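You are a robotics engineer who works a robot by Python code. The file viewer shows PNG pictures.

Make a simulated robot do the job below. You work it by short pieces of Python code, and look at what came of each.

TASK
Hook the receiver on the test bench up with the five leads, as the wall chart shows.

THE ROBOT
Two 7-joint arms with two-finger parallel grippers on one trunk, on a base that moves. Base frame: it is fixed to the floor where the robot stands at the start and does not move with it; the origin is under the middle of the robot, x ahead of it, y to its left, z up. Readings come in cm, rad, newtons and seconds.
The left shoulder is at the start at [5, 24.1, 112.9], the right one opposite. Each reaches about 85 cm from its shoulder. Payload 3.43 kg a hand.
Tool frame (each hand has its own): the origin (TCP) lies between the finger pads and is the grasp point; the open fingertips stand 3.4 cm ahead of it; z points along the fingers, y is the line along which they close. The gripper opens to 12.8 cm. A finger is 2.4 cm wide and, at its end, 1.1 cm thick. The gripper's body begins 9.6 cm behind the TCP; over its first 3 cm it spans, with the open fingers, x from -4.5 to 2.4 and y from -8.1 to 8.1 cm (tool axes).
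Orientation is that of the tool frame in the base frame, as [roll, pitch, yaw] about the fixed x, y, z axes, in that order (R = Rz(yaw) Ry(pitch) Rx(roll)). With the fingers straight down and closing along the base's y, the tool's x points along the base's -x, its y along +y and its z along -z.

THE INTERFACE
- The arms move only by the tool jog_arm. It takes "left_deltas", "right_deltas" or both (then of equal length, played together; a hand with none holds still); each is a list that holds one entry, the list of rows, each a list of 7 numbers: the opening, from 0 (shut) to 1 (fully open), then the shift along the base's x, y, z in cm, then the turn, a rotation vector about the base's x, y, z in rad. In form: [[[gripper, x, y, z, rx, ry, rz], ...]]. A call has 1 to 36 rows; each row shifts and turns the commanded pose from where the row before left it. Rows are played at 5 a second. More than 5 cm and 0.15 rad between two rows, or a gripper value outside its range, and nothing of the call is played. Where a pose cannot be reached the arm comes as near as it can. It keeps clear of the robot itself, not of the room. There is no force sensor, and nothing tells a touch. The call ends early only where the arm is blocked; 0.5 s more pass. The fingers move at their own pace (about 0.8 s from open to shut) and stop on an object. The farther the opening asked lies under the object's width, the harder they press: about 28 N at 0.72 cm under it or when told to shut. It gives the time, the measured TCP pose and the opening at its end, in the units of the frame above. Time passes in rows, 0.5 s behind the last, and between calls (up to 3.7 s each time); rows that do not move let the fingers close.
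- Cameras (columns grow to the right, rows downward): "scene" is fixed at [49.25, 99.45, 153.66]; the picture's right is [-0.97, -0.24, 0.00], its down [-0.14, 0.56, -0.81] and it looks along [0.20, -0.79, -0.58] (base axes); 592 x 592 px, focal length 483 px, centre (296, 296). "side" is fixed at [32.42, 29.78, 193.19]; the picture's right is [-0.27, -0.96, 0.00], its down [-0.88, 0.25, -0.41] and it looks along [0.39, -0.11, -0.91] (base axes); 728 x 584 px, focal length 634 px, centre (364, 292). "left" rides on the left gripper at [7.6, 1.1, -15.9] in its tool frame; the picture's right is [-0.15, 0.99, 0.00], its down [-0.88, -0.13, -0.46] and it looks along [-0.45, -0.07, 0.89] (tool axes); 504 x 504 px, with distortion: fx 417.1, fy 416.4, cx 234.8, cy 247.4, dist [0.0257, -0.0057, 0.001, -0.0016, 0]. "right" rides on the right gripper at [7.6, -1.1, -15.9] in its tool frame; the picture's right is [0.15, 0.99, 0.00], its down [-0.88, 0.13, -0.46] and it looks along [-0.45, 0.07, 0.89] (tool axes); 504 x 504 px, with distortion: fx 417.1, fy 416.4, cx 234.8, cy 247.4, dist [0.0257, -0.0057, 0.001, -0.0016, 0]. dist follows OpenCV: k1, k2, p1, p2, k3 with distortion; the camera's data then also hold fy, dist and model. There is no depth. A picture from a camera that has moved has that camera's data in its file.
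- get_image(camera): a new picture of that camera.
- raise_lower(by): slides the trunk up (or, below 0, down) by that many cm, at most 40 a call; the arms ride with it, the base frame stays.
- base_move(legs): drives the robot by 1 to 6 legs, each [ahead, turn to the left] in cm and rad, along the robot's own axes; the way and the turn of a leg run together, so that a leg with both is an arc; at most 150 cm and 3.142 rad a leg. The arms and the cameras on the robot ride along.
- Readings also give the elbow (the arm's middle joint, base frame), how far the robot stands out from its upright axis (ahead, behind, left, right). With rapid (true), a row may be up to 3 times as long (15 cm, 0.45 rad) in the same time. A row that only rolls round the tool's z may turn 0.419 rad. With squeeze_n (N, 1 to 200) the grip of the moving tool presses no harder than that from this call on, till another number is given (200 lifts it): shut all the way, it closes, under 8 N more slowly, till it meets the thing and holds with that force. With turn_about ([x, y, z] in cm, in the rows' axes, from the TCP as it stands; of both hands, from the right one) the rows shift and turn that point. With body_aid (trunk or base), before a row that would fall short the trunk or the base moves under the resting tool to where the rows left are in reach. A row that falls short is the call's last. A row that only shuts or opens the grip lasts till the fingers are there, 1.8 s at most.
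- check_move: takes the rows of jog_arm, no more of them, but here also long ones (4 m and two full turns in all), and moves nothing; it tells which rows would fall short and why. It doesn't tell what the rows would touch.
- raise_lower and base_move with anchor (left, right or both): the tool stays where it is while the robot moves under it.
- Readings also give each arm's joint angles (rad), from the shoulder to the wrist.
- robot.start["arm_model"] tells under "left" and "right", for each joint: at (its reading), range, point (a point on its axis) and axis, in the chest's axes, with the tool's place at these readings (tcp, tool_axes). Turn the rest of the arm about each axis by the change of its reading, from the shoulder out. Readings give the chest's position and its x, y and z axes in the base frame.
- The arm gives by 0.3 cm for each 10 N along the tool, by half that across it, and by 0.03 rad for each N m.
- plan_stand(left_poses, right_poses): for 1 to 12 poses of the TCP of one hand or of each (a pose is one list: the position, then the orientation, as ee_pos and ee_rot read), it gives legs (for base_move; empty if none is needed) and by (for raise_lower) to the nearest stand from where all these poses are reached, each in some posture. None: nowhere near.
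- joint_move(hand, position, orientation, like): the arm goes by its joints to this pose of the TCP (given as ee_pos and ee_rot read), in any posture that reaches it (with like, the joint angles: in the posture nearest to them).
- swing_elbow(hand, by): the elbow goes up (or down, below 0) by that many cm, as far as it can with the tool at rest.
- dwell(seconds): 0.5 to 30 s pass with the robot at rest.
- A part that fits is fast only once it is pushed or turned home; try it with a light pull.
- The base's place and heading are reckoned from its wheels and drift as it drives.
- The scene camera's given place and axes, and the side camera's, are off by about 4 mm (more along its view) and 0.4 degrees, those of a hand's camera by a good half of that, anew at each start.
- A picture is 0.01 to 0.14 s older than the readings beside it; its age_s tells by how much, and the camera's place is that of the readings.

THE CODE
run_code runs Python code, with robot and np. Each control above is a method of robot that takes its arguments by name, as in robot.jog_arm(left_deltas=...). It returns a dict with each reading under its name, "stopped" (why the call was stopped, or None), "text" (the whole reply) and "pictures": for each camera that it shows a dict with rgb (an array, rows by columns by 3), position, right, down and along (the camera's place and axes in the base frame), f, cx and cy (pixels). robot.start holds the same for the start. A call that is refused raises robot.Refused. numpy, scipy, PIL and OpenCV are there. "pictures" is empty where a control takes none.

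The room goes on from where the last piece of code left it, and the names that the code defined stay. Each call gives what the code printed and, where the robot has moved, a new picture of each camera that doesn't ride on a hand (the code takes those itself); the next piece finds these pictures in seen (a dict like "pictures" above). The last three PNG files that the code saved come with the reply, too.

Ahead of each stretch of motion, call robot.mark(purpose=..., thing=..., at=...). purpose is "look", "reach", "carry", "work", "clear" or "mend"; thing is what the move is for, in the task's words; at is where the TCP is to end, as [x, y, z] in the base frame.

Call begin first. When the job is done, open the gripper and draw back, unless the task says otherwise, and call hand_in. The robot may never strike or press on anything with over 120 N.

Request:
begin()

```text
The code runs in /workdir/runs/start0.
clock: 0.0
left_ee_pos: [31.83, 19.31, 121.36]
left_ee_rot: [-3.141, 0.001, 3.141]
left_finger_gap: 12.8
left_joint angles: [2.412, 0.742, -1.529, 1.751, -0.792, 2.011, -1.936]
left_elbow: [20.93, 43.59, 131.13]
right_ee_pos: [30.24, -4.24, 112.92]
right_ee_rot: [3.141, -0.002, -3.141]
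right_finger_gap: 12.79
right_joint angles: [1.876, 0.276, -1.073, 1.854, -1.082, 2.011, -1.377]
right_elbow: [33.52, -30.89, 122.76]
trunk travel left (down, up): [-30.0, 10.1]
robot x, y, heading: [-0.05, 0.32, -0.003]
stands out: [40.0, 28.0, 49.8, 37.1]
chest position: [-0.03, 0.01, 112.89]
chest axes: [[1.0, 0.0, 0.0], [0.0, 1.0, 0.0], [0.0, 0.0, 1.0]]
at 0 s; pictures: scene, side
```

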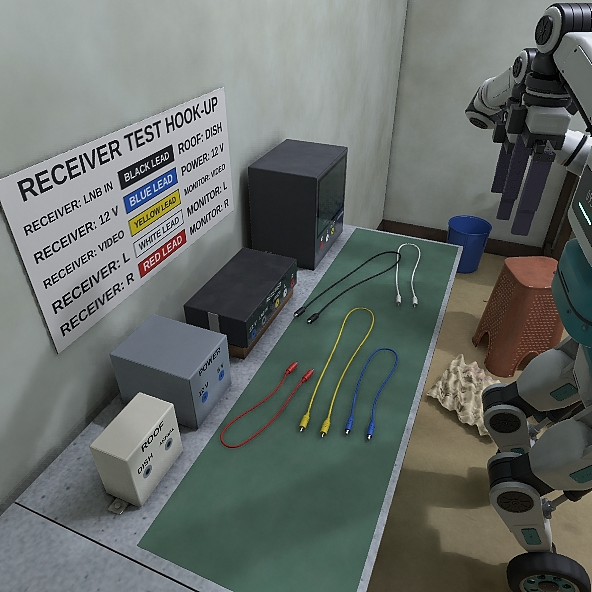

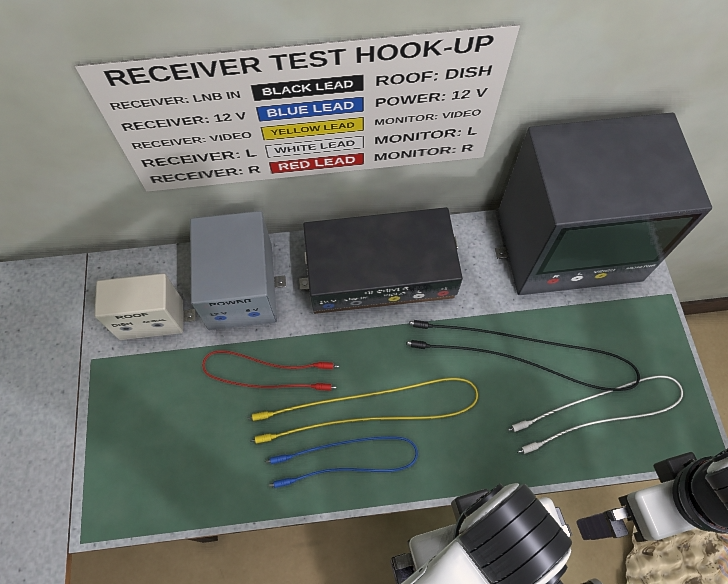

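```python
import numpy as np, cv2, json
from PIL import Image
st=robot.start
print(st.keys())
for k,v in st.items():
    if k not in('pictures','text'): print(k, v)
P=st['pictures']
for k,v in P.items():
    print(k,{a:b for a,b in v.items() if a!='rgb'}, v['rgb'].shape)
def up(img,box,s,name):
    x0,y0,x1,y1=box
    im=Image.fromarray(img[y0:y1,x0:x1]).resize(((x1-x0)*s,(y1-y0)*s),Image.LANCZOS); im.save(name)
up(P['side']['rgb'],(80,190,480,350),4,'a.png')
up(P['side']['rgb'],(480,190,728,350),6,'b.png')
up(P['scene']['rgb'],(80,200,360,520),4,'c.png')
```

```text
dict_keys(['stopped', 'text', 'clock', 'left_ee_pos', 'left_ee_rot', 'left_finger_gap', 'left_joint angles', 'left_elbow', 'right_ee_pos', 'right_ee_rot', 'right_finger_gap', 'right_joint angles', 'right_elbow', 'trunk travel left (down, up)', 'robot x, y, heading', 'stands out', 'chest position', 'chest axes', 'pictures', 'arm_model'])
stopped None
clock 0.0
left_ee_pos [31.83, 19.31, 121.36]
left_ee_rot [-3.141, 0.001, 3.141]
left_finger_gap 12.8
left_joint angles [2.412, 0.742, -1.529, 1.751, -0.792, 2.011, -1.936]
left_elbow [20.93, 43.59, 131.13]
right_ee_pos [30.24, -4.24, 112.92]
right_ee_rot [3.141, -0.002, -3.141]
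right_finger_gap 12.79
right_joint angles [1.876, 0.276, -1.073, 1.854, -1.082, 2.011, -1.377]
right_elbow [33.52, -30.89, 122.76]
trunk travel left (down, up) [-30.0, 10.1]
robot x, y, heading [-0.05, 0.32, -0.003]
stands out [40.0, 28.0, 49.8, 37.1]
chest position [-0.03, 0.01, 112.89]
chest axes [[1.0, 0.0, 0.0], [0.0, 1.0, 0.0], [0.0, 0.0, 1.0]]
arm_model {'left': {'at': [2.41239, 0.74159, -1.52804, 1.75004, -0.79186, 2.00992, -1.93627], 'range': [[-1.15192, 2.96706], [-0.40143, 2.56563], [-2.56563, 2.56563], [0.03491, 2.51327], [-2.86234, 2.86234], [-2.00713, 2.00713], [-3.00197, 3.00197]], 'point': [[5.0, 17.67, 0.0], [5.0, 24.11, 0.0], [9.57, 30.4, 5.11], [21.06, 43.58, 18.11], [25.29, 36.53, 23.46], [31.89, 19.29, 32.14], [31.89, 19.29, 26.64]], 'axis': [[0.0, -1.0, 0.0], [-0.7458, 0.0, 0.6662], [-0.4913, -0.6755, -0.5499], [0.7643, -0.0315, -0.6441], [-0.3235, 0.8453, -0.4252], [0.9339, 0.3574, 0.0], [0.0, 0.0, 1.0]], 'slides': [False, False, False, False, False, False, False], 'tcp': [31.89, 19.29, 8.54], 'tool_axes': [[-1.0, 0.0, 0.0], [0.0, 1.0, 0.0], [0.0, 0.0, -1.0]]}, 'right': {'at': [1.87571, 0.27506, -1.07338, 1.85337, -1.0828, 2.00992, -1.37637], 'range': [[-1.15192, 2.96706], [-0.40143, 2.56563], [-2.56563, 2.56563], [0.03491, 2.51327], [-2.86234, 2.86234], [-2.00713, 2.00713], [-3.00197, 3.00197]], 'point': [[5.0, -17.68, 0.0], [5.0, -24.12, 0.0], [13.54, -26.64, 2.69], [33.63, -30.84, 10.01], [33.76, -22.37, 14.94], [30.2, -4.25, 23.62], [30.19, -4.25, 18.12]], 'axis': [[0.0, -1.0, 0.0], [0.3002, 0.0, -0.9539], [0.918, -0.2717, 0.2889], [-0.3875, -0.4592, 0.7994], [-0.1747, 0.888, 0.4254], [-0.9812, -0.1931, 0.0001], [-0.0001, 0.0001, -1.0]], 'slides': [False, False, False, False, False, False, False], 'tcp': [30.19, -4.25, 0.02], 'tool_axes': [[-1.0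, 0.0002, 0.0001], [0.0002, 1.0, 0.0001], [-0.0001, 0.0001, -1.0]]}}
scene {'position': array([ 49.25,  99.45, 153.66]), 'right': array([-0.9704, -0.2415,  0.    ]), 'down': array([-0.14  ,  0.5623, -0.815 ]), 'along': array([ 0.1969, -0.7909, -0.5794]), 'f': 483.3, 'cx': 296.0, 'cy': 296.0, 'age_s': 0.038} (592, 592, 3)
right {'position': array([ 22.55,  -5.47, 128.82]), 'right': array([-1.455e-01,  9.894e-01,  3.000e-04]), 'down': array([0.8804, 0.1294, 0.4562]), 'along': array([ 0.4512,  0.0667, -0.8899]), 'f': 417.1, 'cx': 234.8, 'cy': 247.4, 'fy': 416.4, 'dist': array([ 0.0257, -0.0057,  0.001 , -0.0016,  0.    ]), 'model': 'radial', 'age_s': 0.049} (504, 504, 3)
left {'position': array([ 24.22,  20.45, 137.22]), 'right': array([ 0.1458,  0.9893, -0.0011]), 'down': array([ 0.8804, -0.1292,  0.4562]), 'along': array([ 0.4512, -0.0674, -0.8898]), 'f': 417.1, 'cx': 234.8, 'cy': 247.4, 'fy': 416.4, 'dist': array([ 0.0257, -0.0057,  0.001 , -0.0016,  0.    ]), 'model': 'radial', 'age_s': 0.035} (504, 504, 3)
side {'position': array([ 32.42,  29.78, 193.19]), 'right': array([-0.2703, -0.9628,  0.    ]), 'down': array([-0.8791,  0.2468, -0.4078]), 'along': array([ 0.3926, -0.1102, -0.9131]), 'f': 633.7, 'cx': 364.0, 'cy': 292.0, 'age_s': 0.055} (584, 728, 3)
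at 0 s; pictures: a.png, b.png, c.png
```

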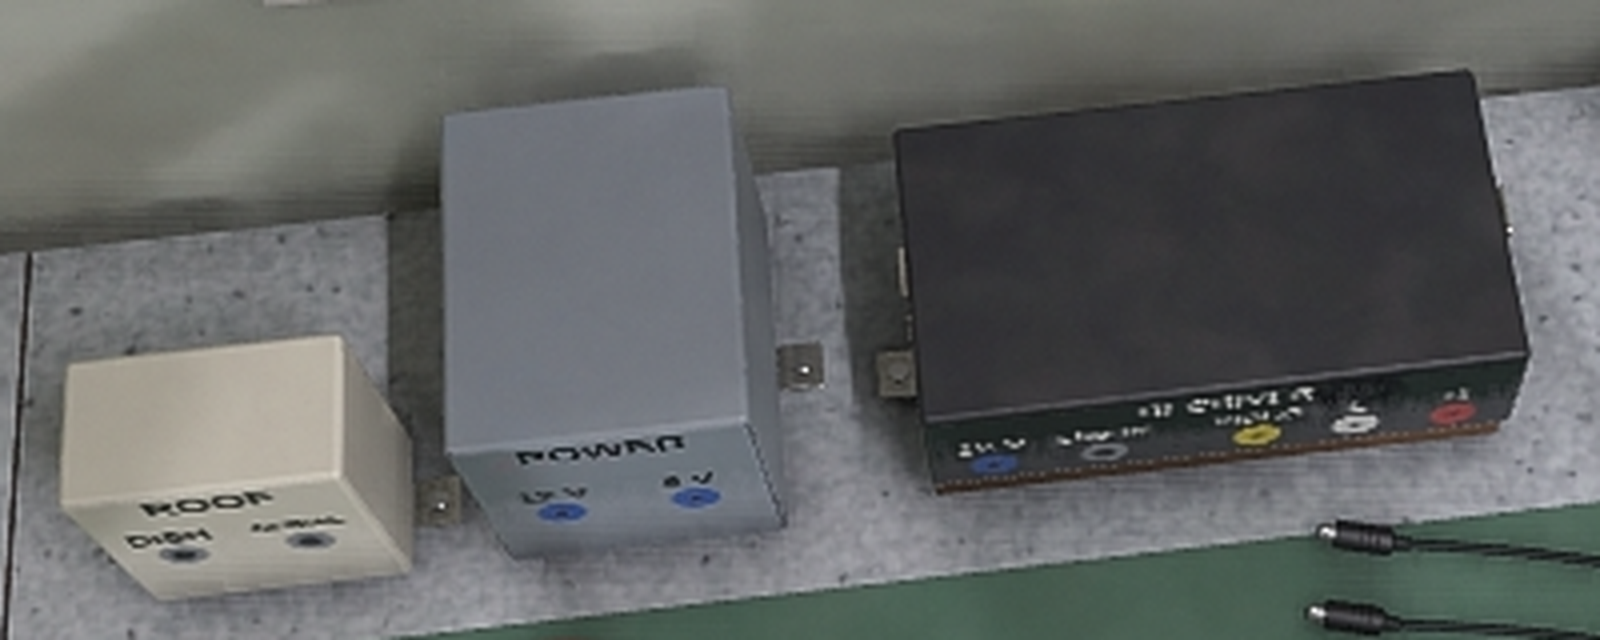

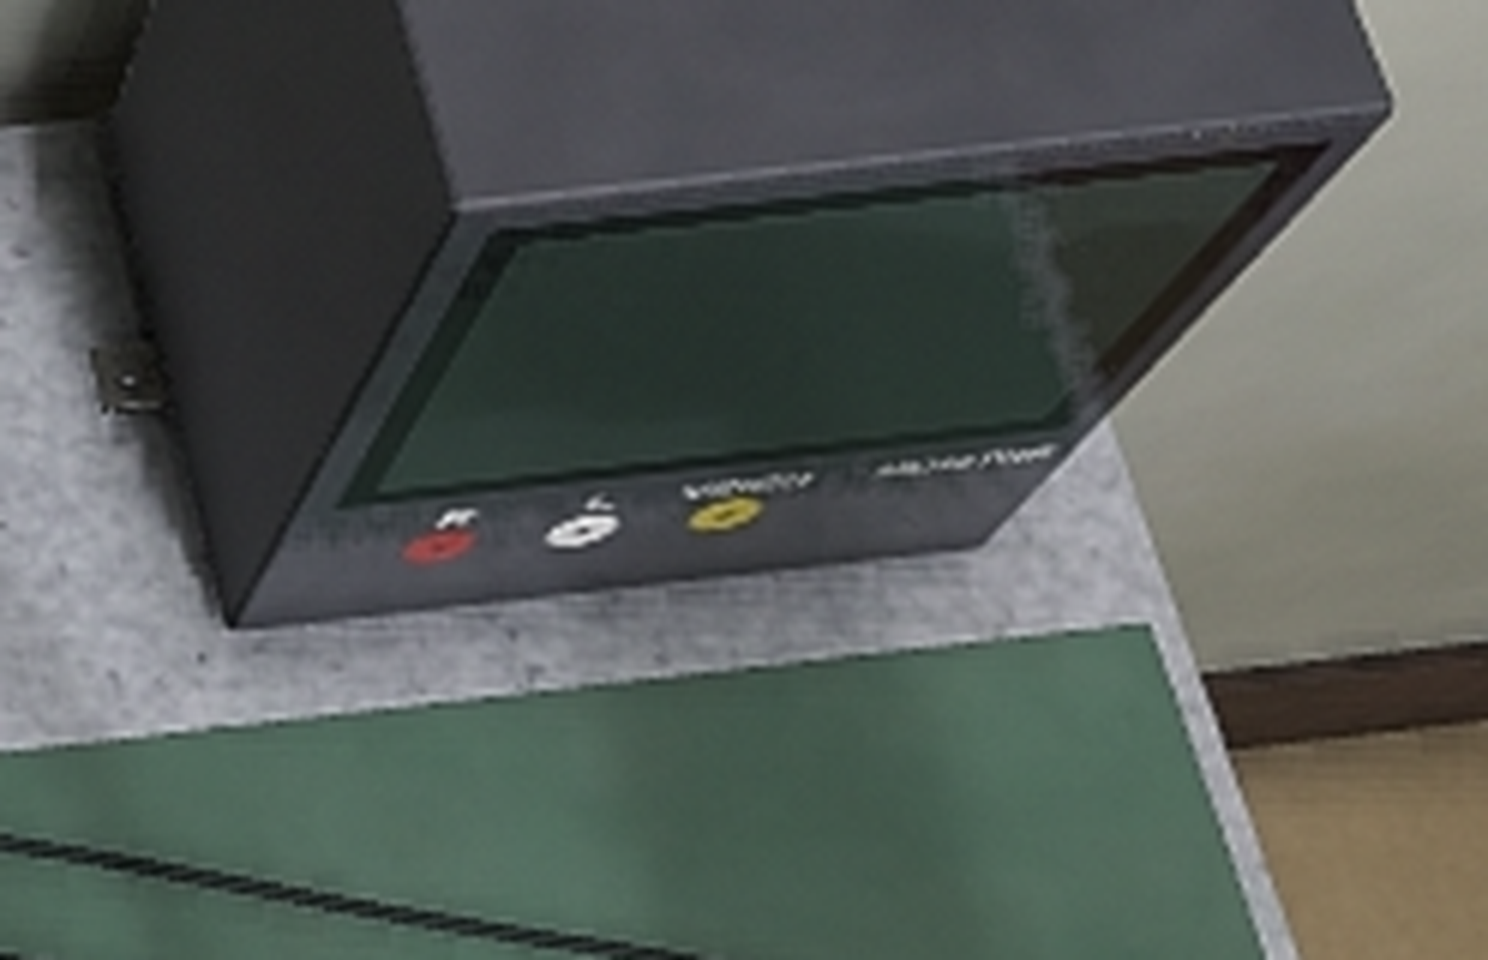

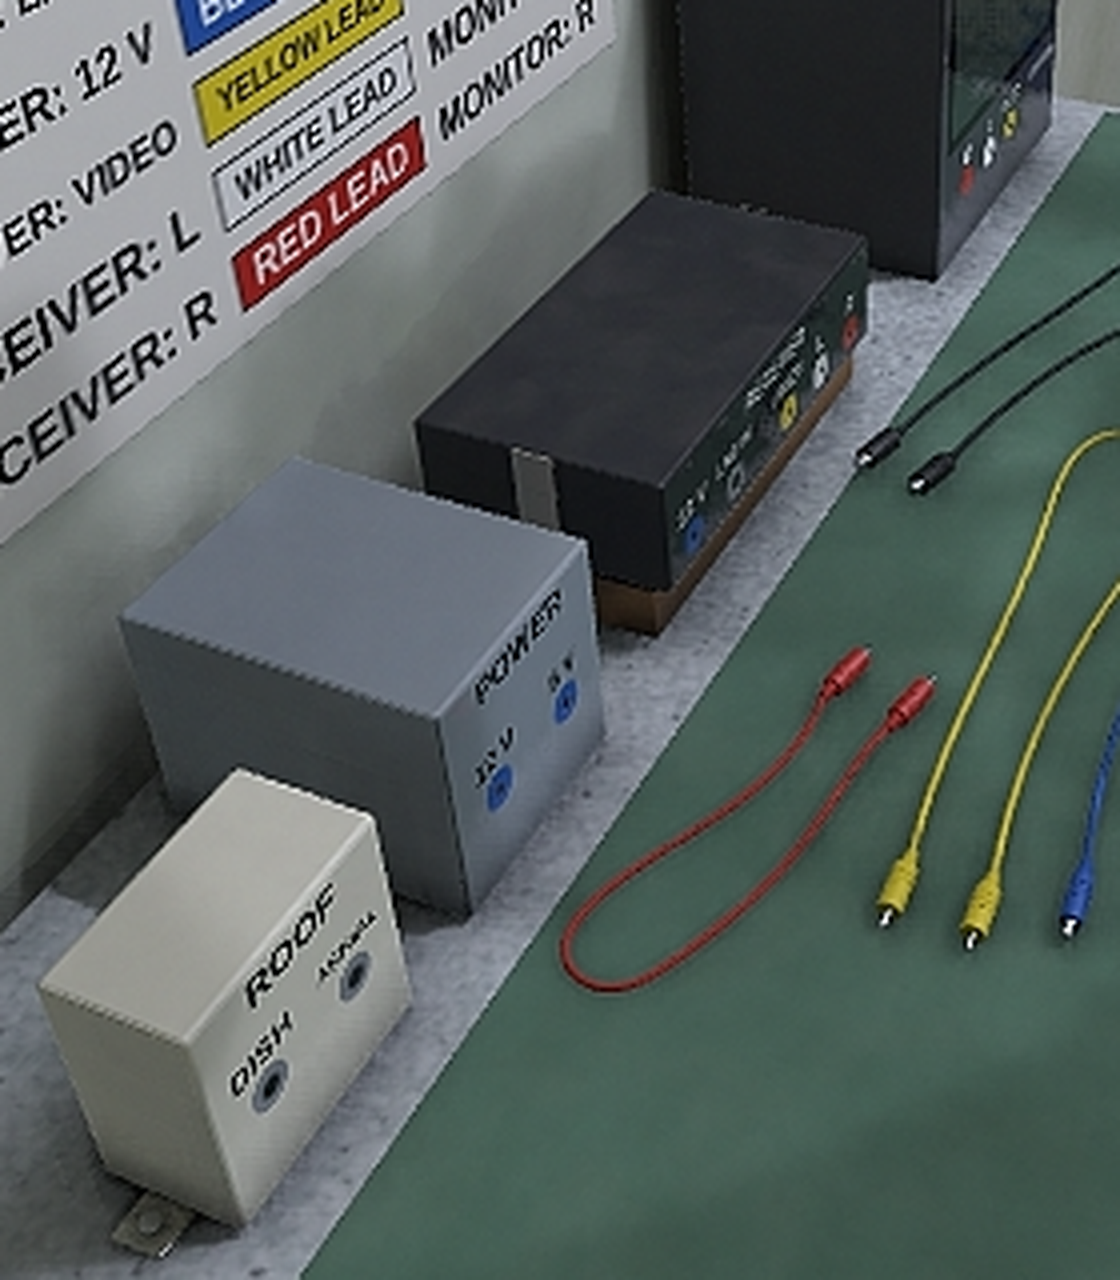

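```python
Image.fromarray(np.hstack([P['left']['rgb'],P['right']['rgb']])).resize((2016,1008),Image.LANCZOS).save('a.png')
up(P['side']['rgb'],(190,300,450,510),6,'b.png')
up(P['side']['rgb'],(390,300,720,480),5,'c.png')
```

```text
at 0 s; pictures: b.png, c.png
```

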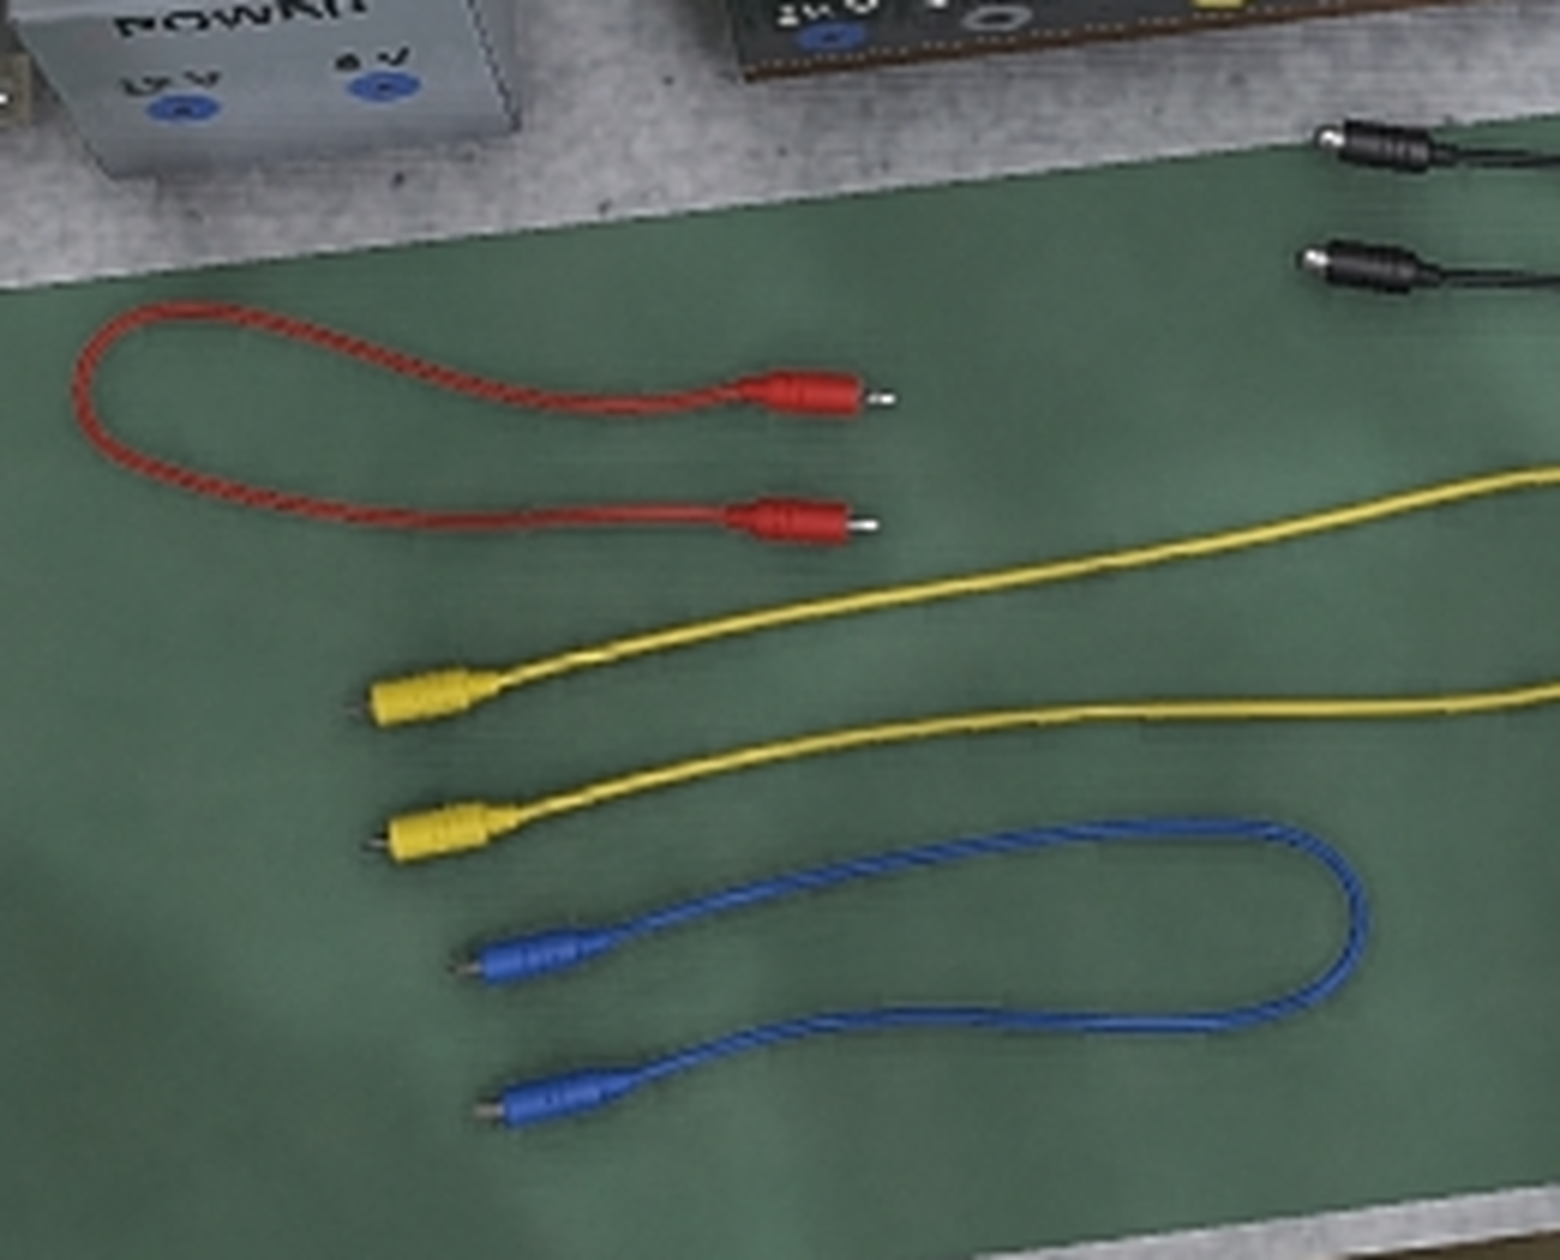

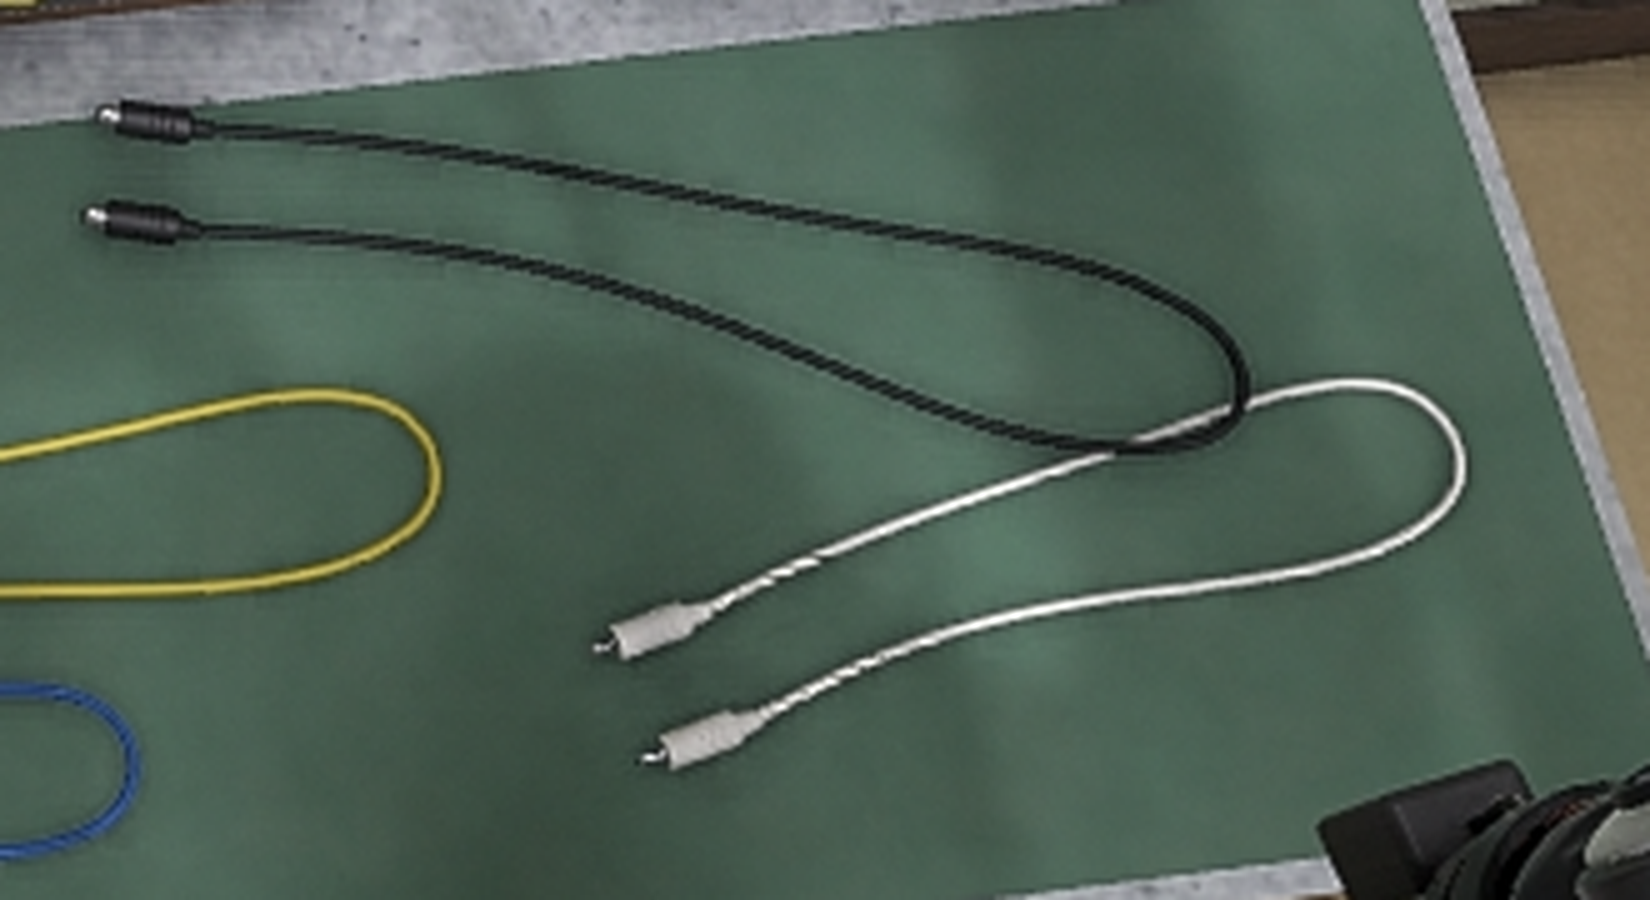

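View /workdir/runs/start0/a.png

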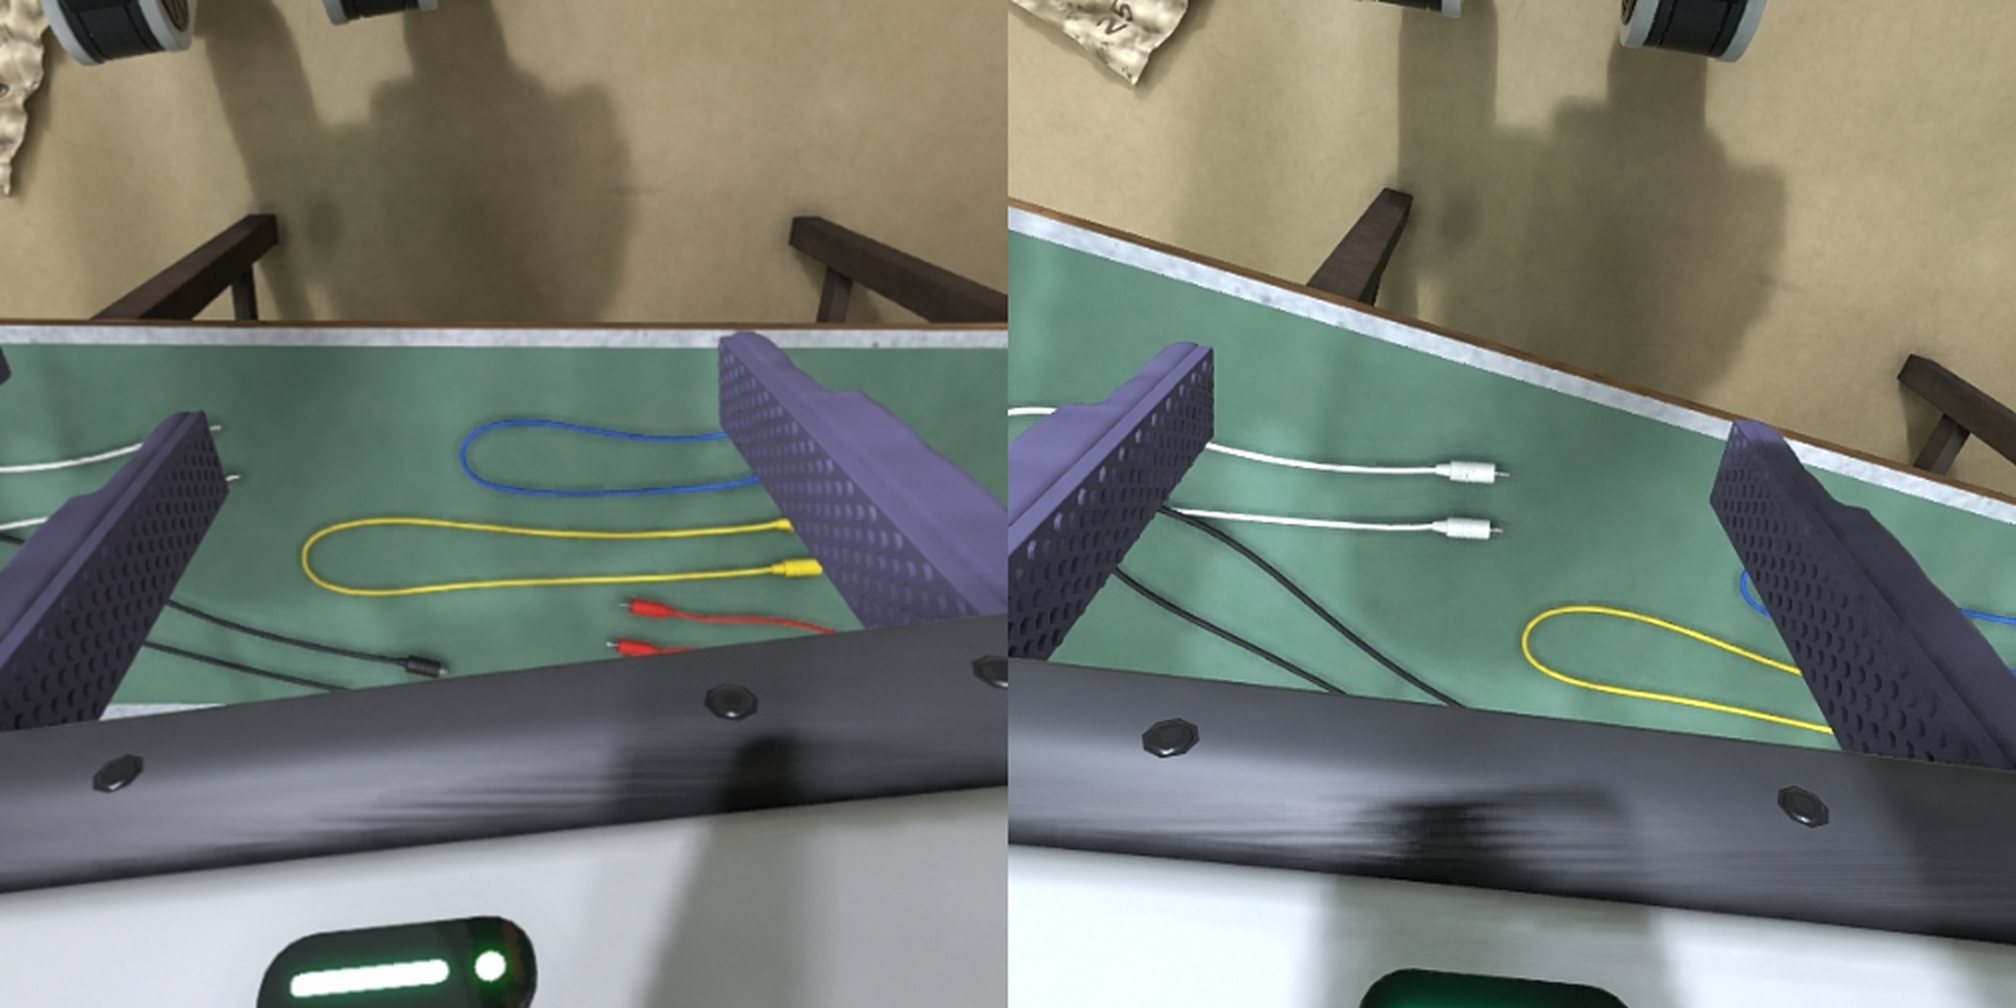

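```python
from scipy.spatial.transform import Rotation as Rot
from scipy.optimize import least_squares
np.set_printoptions(precision=2,suppress=True,linewidth=160)
def camR(c):
    R=np.array([c['right'],c['down'],c['along']],float)
    u,s,vt=np.linalg.svd(R); return u@vt
def K(c): return np.array([[c['f'],0,c['cx']],[0,c.get('fy',c['f']),c['cy']],[0,0,1.]])
def ray(c,uv):
    if 'dist' in c:
        p=cv2.undistortPoints(np.array([[uv]],float),K(c),np.array(c['dist'],float))[0,0]
    else: p=[(uv[0]-c['cx'])/c['f'],(uv[1]-c['cy'])/c['f']]
    d=camR(c).T@np.array([p[0],p[1],1.]); return np.array(c['position'],float),d/np.linalg.norm(d)
def proj(c,X):
    X=np.atleast_2d(np.array(X,float)); q=(X-c['position'])@camR(c).T
    uv,_=cv2.projectPoints(q,np.zeros(3),np.zeros(3),K(c),np.array(c.get('dist',np.zeros(5)),float))
    return uv[:,0].squeeze()
def tri(obs):
    A=np.zeros((3,3));b=np.zeros(3)
    for c,uv in obs:
        o,d=ray(c,uv);M=np.eye(3)-np.outer(d,d);A+=M;b+=M@o
    X=np.linalg.solve(A,b)
    return X,[np.round(proj(c,X)-uv,1) for c,uv in obs]
def onplane(c,uv,n,p0):
    o,d=ray(c,uv);n=np.array(n,float);return o+d*((np.array(p0)-o)@n)/(d@n)
def onz(c,uv,z): return onplane(c,uv,[0,0,1],[0,0,z])
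S=P['side'];C=P['scene']
A=lambda x,y:(80+x/4-.5,190+y/4-.5)
B=lambda x,y:(480+x/6-.5,190+y/6-.5)
Cc=lambda x,y:(80+x/4-.5,200+y/4-.5)
Bb=lambda x,y:(190+x/6-.5,300+y/6-.5)
Cb=lambda x,y:(390+x/5-.5,300+y/5-.5)
pts={'dish':(A(184,554),Cc(270,1086)),'aerial':(A(310,540),Cc(354,977)),'p12':(A(562,512),Cc(499,787)),'p5':(A(696,497),Cc(566,702)),
'r12':(A(994,465),Cc(694,535)),'rlnb':(A(1104,452),Cc(737,483)),'rvid':(A(1257,435),Cc(788,411)),'rL':(A(1355,424),Cc(821,373)),'rR':(A(1453,414),Cc(851,333)),
'mR':(B(439,547),Cc(967,180)),'mL':(B(582,531),Cc(990,152)),'mV':(B(725,514),Cc(1011,124)),
'roofTL':(A(62,503),Cc(188,1043)),'roofTR':(A(340,474),Cc(372,815)),'roofBL':(A(160,600),Cc(243,1228)),'roofBR':(A(411,570),Cc(411,1003)),
'powTL':(A(447,452),Cc(438,717)),'powTR':(A(748,420),Cc(586,541)),'powBL':(A(513,558),Cc(470,915)),'powBR':(A(786,526),Cc(605,735)),
'recTL':(A(924,418),Cc(666,487)),'recTR':(A(1529,352),Cc(866,238)),'recTLb':(A(895,131),Cc(416,424)),'monBL':(B(232,627),Cc(936,279)),
'red1':(Bb(893,398),Cc(870,648)),'red2':(Bb(877,524),Cc(936,677)),'y1':(Bb(347,710),Cc(884,925)),'y2':(Bb(365,845),Cc(969,947)),'b1':(Bb(452,970),Cc(1067,936)),
'k1':(Cb(97,116),Cc(860,464)),'k2':(Cb(83,215),Cc(912,490))}
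W={}
for k,(a,b) in pts.items():
    X,e=tri([(S,a),(C,b)]);W[k]=X;print(k,X,e)
```

```text
dish [83.24 60.13 86.54] [array([-0.3, -0.9]), array([1. , 0.5])]
aerial [82.34 54.56 86.58] [array([-0.3, -0.9]), array([0.9, 0.4])]
p12 [80.52 43.36 86.78] [array([-0.2, -0.9]), array([0.8, 0.4])]
p5 [79.59 37.38 86.74] [array([-0.2, -0.7]), array([0.6, 0.3])]
r12 [77.43 23.99 86.86] [array([-0.2, -0.8]), array([0.6, 0.3])]
rlnb [76.63 19.   86.79] [array([-0.1, -0.3]), array([0.2, 0.1])]
rvid [75.57 12.05 86.98] [array([-0.2, -0.8]), array([0.5, 0.3])]
rL [74.87  7.54 86.78] [array([-0.1, -0.3]), array([0.2, 0.1])]
rR [74.12  3.07 86.89] [array([-0.1, -0.4]), array([0.3, 0.1])]
mR [ 70.94 -17.26  87.04] [array([-0.1, -0.5]), array([0.3, 0.1])]
mL [ 70.21 -21.73  87.02] [array([-0.1, -0.2]), array([0.1, 0.1])]
mV [ 69.52 -26.18  87.09] [array([-0. , -0.2]), array([0.1, 0.1])]
roofTL [83.81 63.   93.01] [array([-0.2, -0.5]), array([0.6, 0.3])]
roofTR [81.99 51.38 93.12] [array([-0.3, -1. ]), array([1. , 0.5])]
roofBL [83.9  63.08 80.98] [array([-0.3, -1.1]), array([1.2, 0.6])]
roofBR [82.08 51.48 81.  ] [array([-0.1, -0.5]), array([0.5, 0.2])]
powTL [81.1  46.6  94.34] [array([-0.2, -0.7]), array([0.7, 0.3])]
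powTR [79.17 33.99 94.23] [array([-0.2, -0.7]), array([0.6, 0.3])]
powBL [81.21 46.67 81.51] [array([-0.2, -0.8]), array([0.7, 0.4])]
powBR [79.36 33.96 81.19] [array([-0.1, -0.3]), array([0.3, 0.1])]
recTL [77.94 26.67 92.21] [array([0.1, 0.2]), array([-0.2, -0.1])]
recTR [73.93  0.21 92.13] [array([-0. , -0.1]), array([0.1, 0. ])]
recTLb [92.63 24.53 91.96] [array([-0.2, -0.6]), array([0.5, 0.3])]
monBL [ 71.93 -12.05  81.92] [array([-0.1, -0.4]), array([0.2, 0.1])]
red1 [67.5  24.84 81.65] [array([-0.1, -0.6]), array([0.5, 0.2])]
red2 [63.64 26.32 81.85] [array([0., 0.]), array([-0., -0.])]
y1 [62.47 42.78 81.81] [array([-0. , -0.2]), array([0.2, 0.1])]
y2 [58.43 43.06 81.82] [array([-0. , -0.1]), array([0.1, 0.1])]
b1 [54.23 41.37 81.83] [array([0. , 0.1]), array([-0., -0.])]
k1 [71.84  9.98 82.25] [array([-0.1, -0.3]), array([0.2, 0.1])]
k2 [68.23 11.64 82.22] [array([-0.1, -0.4]), array([0.3, 0.1])]
at 0 s; pictures: none, as the robot has not moved
```

```python
socks=['dish','aerial','p12','p5','r12','rlnb','rvid','rL','rR','mR','mL','mV']
Xs=np.array([W[k] for k in socks]); pf=np.polyfit(Xs[:,1],Xs[:,0],1); PSI=-np.arctan(pf[0]); print(PSI)
U=np.array([np.cos(PSI),np.sin(PSI),0]);V=np.array([-np.sin(PSI),np.cos(PSI),0]);Z=np.array([0,0,1.])
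RB=np.array([U,V,Z]).T
tb=lambda X:np.array(X)@RB
fb=lambda X:np.array(X,float)@RB.T
for k in W: print(k,tb(W[k]))
L=P['left'];Rr=P['right']
for nm,c,uv in [('footR',L,(130,112)),('footL',L,(402,113)),('footR',Rr,(196,98)),('footL',Rr,(452,182))]: print(nm,tb(onz(c,uv,0)))
for nm,c,uv in [('edge',L,(250,161)),('edge',Rr,(250,176)),('edge',S,(70,553)),('edge',S,(400,512)),('edge',C,(463,247))]: print(nm,tb(onz(c,uv,81.2)))
print('legtop',tb(tri([(L,(60,160)),(Rr,(165,147))])[0]))
print('montop',tb(tri([(S,B(455,212)),(C,(318,180))])[0]),tb(tri([(S,B(1392,102)),(C,(348,148))])[0]))
# ortho map
def ortho(c,z,a0=35,a1=80,b0=-35,b1=85,s=14):
    aa,bb=np.meshgrid(np.arange(a1,a0,-1/s),np.arange(b1,b0,-1/s),indexing='ij')
    X=fb(np.stack([aa.ravel(),bb.ravel(),np.full(aa.size,z)],1))
    q=(X-c['position'])@camR(c).T
    uv=(q[:,:2]/q[:,2:]*c['f']+[c['cx'],c['cy']]).reshape(aa.shape+(2,)).astype(np.float32)
    im=cv2.remap(c['rgb'],uv[...,0],uv[...,1],cv2.INTER_CUBIC)
    for a in range(int(np.ceil(a0/5))*5,a1,5):
        y=int((a1-a)*s);cv2.line(im,(0,y),(12,y),(255,255,0),1);cv2.putText(im,str(a),(14,y+4),0,.45,(255,255,0),1)
    for b in range(int(np.ceil(b0/5))*5,b1,5):
        x=int((b1-b)*s);cv2.line(im,(x,0),(x,12),(255,255,0),1);cv2.putText(im,str(b),(x-8,26),0,.45,(255,255,0),1)
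    return im
Image.fromarray(ortho(S,81.8)).save('map.png')
up(C['rgb'],(420,0,592,592),2,'b.png')
```

```text
-0.1574622473943046
dish [72.78 72.44 86.54]
aerial [72.77 66.8  86.58]
p12 [72.73 55.45 86.78]
p5 [72.74 49.4  86.74]
r12 [72.71 35.84 86.86]
rlnb [72.71 30.78 86.79]
rvid [72.74 23.75 86.98]
rL [72.76 19.19 86.78]
rR [72.72 14.66 86.89]
mR [72.77 -5.92 87.04]
mL [ 72.75 -10.45  87.02]
mV [ 72.76 -14.96  87.09]
roofTL [72.9  75.36 93.01]
roofTR [72.91 63.61 93.12]
roofBL [72.98 75.45 80.98]
roofBR [72.99 63.71 81.  ]
powTL [72.79 58.74 94.34]
powTR [72.86 45.99 94.23]
powBL [72.89 58.83 81.51]
powBR [73.06 45.99 81.19]
recTL [72.79 38.56 92.21]
recTR [72.98 11.8  92.13]
recTLb [87.64 38.75 91.96]
monBL [72.93 -0.62 81.92]
red1 [62.77 35.12 81.65]
red2 [58.72 35.98 81.85]
y1 [54.98 52.05 81.81]
y2 [50.96 51.69 81.82]
b1 [47.07 49.36 81.83]
k1 [69.38 21.12 82.25]
k2 [65.56 22.2  82.22]
footR [43.3  -8.96  0.  ]
footL [42.62 76.96  0.  ]
footR [42.57 -7.59  0.  ]
footL [42.87 77.19  0.  ]
edge [36.15 26.18 81.2 ]
edge [36.84  4.32 81.2 ]
edge [36.19 81.85 81.2 ]
edge [36.23 27.39 81.2 ]
edge [ 36.45 -31.06  81.2 ]
legtop [41.81 -7.65 62.  ]
montop [ 72.62  -0.54 108.14] [ 72.93 -25.37 108.41]
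at 0 s; pictures: map.png, b.png
```

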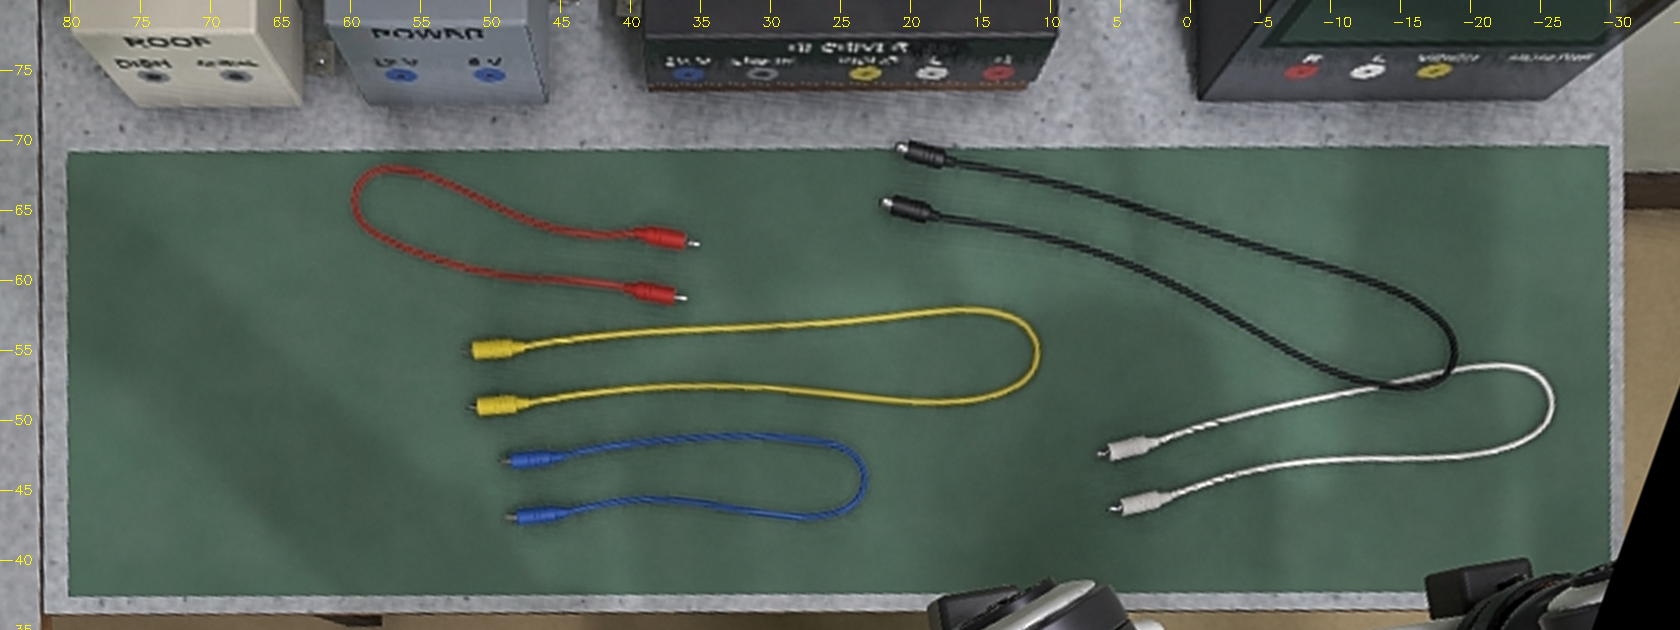

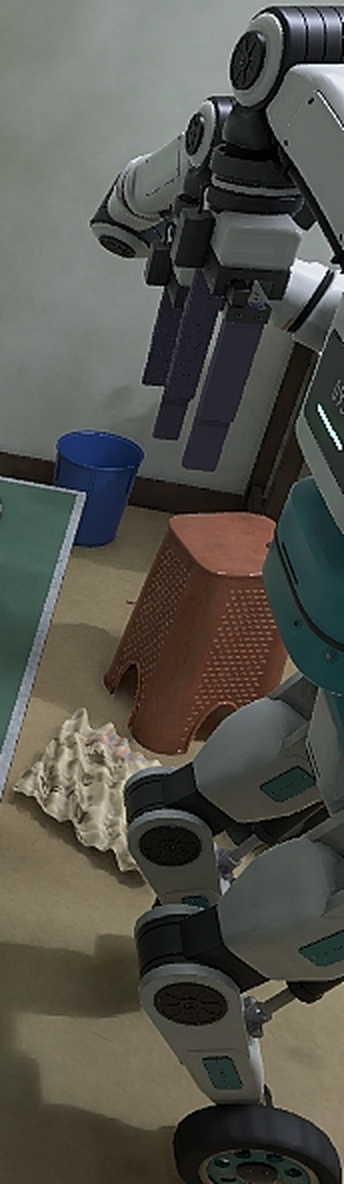

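```python
AM=st['arm_model']
def rotm(ax,t):
    ax=np.array(ax,float);ax/=np.linalg.norm(ax);Kx=np.array([[0,-ax[2],ax[1]],[ax[2],0,-ax[0]],[-ax[1],ax[0],0]])
    return np.eye(3)+np.sin(t)*Kx+(1-np.cos(t))*Kx@Kx
def fk(h,q,full=False):
    m=AM[h];R=np.eye(3);t=np.zeros(3);ps=[];axs=[]
    for i in range(7):
        p=np.array(m['point'][i]);ps.append(R@p+t);axs.append(R@np.array(m['axis'][i]))
        Ri=rotm(m['axis'][i],q[i]-m['at'][i]);t=R@(p-Ri@p)+t;R=R@Ri
    pos=R@np.array(m['tcp'])+t;Rt=R@np.array(m['tool_axes']).T
    return (pos,Rt,np.array(ps),np.array(axs)) if full else (pos,Rt)
def ik(h,pos,Rt,q0,n=60):
    rg=np.array(AM[h]['range']);q=np.array(q0,float);mid=rg.mean(1);half=(rg[:,1]-rg[:,0])/2
    for it in range(n):
        p,R,ps,axs=fk(h,q,True)
        e=np.r_[(pos-p)/30,Rot.from_matrix(Rt@R.T).as_rotvec()]
        J=np.vstack([np.cross(axs,p-ps).T/30,axs.T])
        Jp=J.T@np.linalg.inv(J@J.T+1e-3*np.eye(6))
        g=-((q-mid)/half)**3*0.3*(it<n-10)
        dq=Jp@e+(np.eye(7)-Jp@J)@g
        dq*=min(1,0.3/np.abs(dq).max()) if np.abs(dq).max()>0 else 1
        q=np.clip(q+dq,rg[:,0],rg[:,1])
    p,R,ps,axs=fk(h,q,True)
    return q,np.linalg.norm(p-pos),ps
def toolR(yaw,tilt,roll=0):
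    # yaw: pin heading in base frame
    d=np.array([np.cos(yaw),np.sin(yaw),0]);z=d*np.sin(tilt)-Z*np.cos(tilt);x=-d*np.cos(tilt)-Z*np.sin(tilt)
    R=np.array([x,np.cross(z,x),z]).T
    return rotm(d,roll)@R
for h in('left','right'):
    print(h,fk(h,AM[h]['at'])[0], [np.linalg.norm(fk(h,[0,0,0,e,0,0,0],True)[2][5]-fk(h,[0,0,0,e,0,0,0],True)[2][1]) for e in (0.035,0.3,0.5,0.7,1.0,2.5)])
    print(fk(h,[0,0,0,0.035,0,0,0],True))
# finger profile from the hand camera
def toolpose(r,h): return np.array(r[h+'_ee_pos'],float),Rot.from_euler('xyz',r[h+'_ee_rot']).as_matrix()
def camtool(c,r,h):
    p,R=toolpose(r,h);d=dict(c);d['position']=R.T@(c['position']-p)
    for k in('right','down','along'):d[k]=R.T@c[k]
    return d
cl=camtool(L,st,'left');cr=camtool(Rr,st,'right')
print({k:cl[k] for k in('position','right','down','along')});print({k:cr[k] for k in('position','right','down','along')})
up(L['rgb'],(330,150,504,330),6,'a1.png');up(L['rgb'],(0,190,174,370),6,'a2.png')
```

```text
left [31.89 19.29  8.54] [np.float64(61.062373240145874), np.float64(60.91589692034881), np.float64(60.09758809407642), np.float64(58.67897500764678), np.float64(55.4581276079455), np.float64(23.059372540233216)]
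(array([  6.87,  24.12, -84.64]), array([[-1.  ,  0.  ,  0.04],
       [ 0.  ,  1.  ,  0.  ],
       [-0.04,  0.  , -1.  ]]), array([[  5.  ,  17.67,   0.  ],
       [  5.  ,  24.11,   0.  ],
       [  5.  ,  24.12,  -9.3 ],
       [  7.  ,  24.13, -31.  ],
       [  5.34,  24.12, -40.67],
       [  6.04,  24.12, -61.05],
       [  6.24,  24.12, -66.55]]), array([[ 0.  , -1.  ,  0.  ],
       [ 1.  ,  0.  ,  0.  ],
       [-0.  , -0.  ,  1.  ],
       [-0.  , -1.  , -0.  ],
       [-0.04, -0.  ,  1.  ],
       [-0.  , -1.  , -0.  ],
       [-0.04, -0.  ,  1.  ]]))
right [30.19 -4.25  0.02] [np.float64(61.06086122592684), np.float64(60.91361237689748), np.float64(60.09474731853703), np.float64(58.675607286093026), np.float64(55.45403597391678), np.float64(23.053359157431547)]
(array([  6.88, -24.12, -84.64]), array([[-1.  ,  0.  ,  0.04],
       [ 0.  ,  1.  , -0.  ],
       [-0.04, -0.  , -1.  ]]), array([[  5.  , -17.68,   0.  ],
       [  5.  , -24.12,   0.  ],
       [  5.  , -24.11,  -9.3 ],
       [  7.  , -24.11, -31.  ],
       [  5.34, -24.11, -40.66],
       [  6.06, -24.11, -61.05],
       [  6.25, -24.12, -66.55]]), array([[ 0.  , -1.  ,  0.  ],
       [-1.  ,  0.  ,  0.  ],
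       [-0.  , -0.  , -1.  ],
       [ 0.  , -1.  ,  0.  ],
       [ 0.03, -0.  , -1.  ],
       [-0.  , -1.  ,  0.  ],
       [ 0.04, -0.  , -1.  ]]))
{'position': array([  7.59,   1.13, -15.87]), 'right': array([-0.15,  0.99,  0.  ]), 'down': array([-0.88, -0.13, -0.46]), 'along': array([-0.45, -0.07,  0.89])}
{'position': array([  7.72,  -1.22, -15.89]), 'right': array([0.14, 0.99, 0.  ]), 'down': array([-0.88,  0.13, -0.46]), 'along': array([-0.45,  0.07,  0.89])}
at 0 s; pictures: a1.png, a2.png
```

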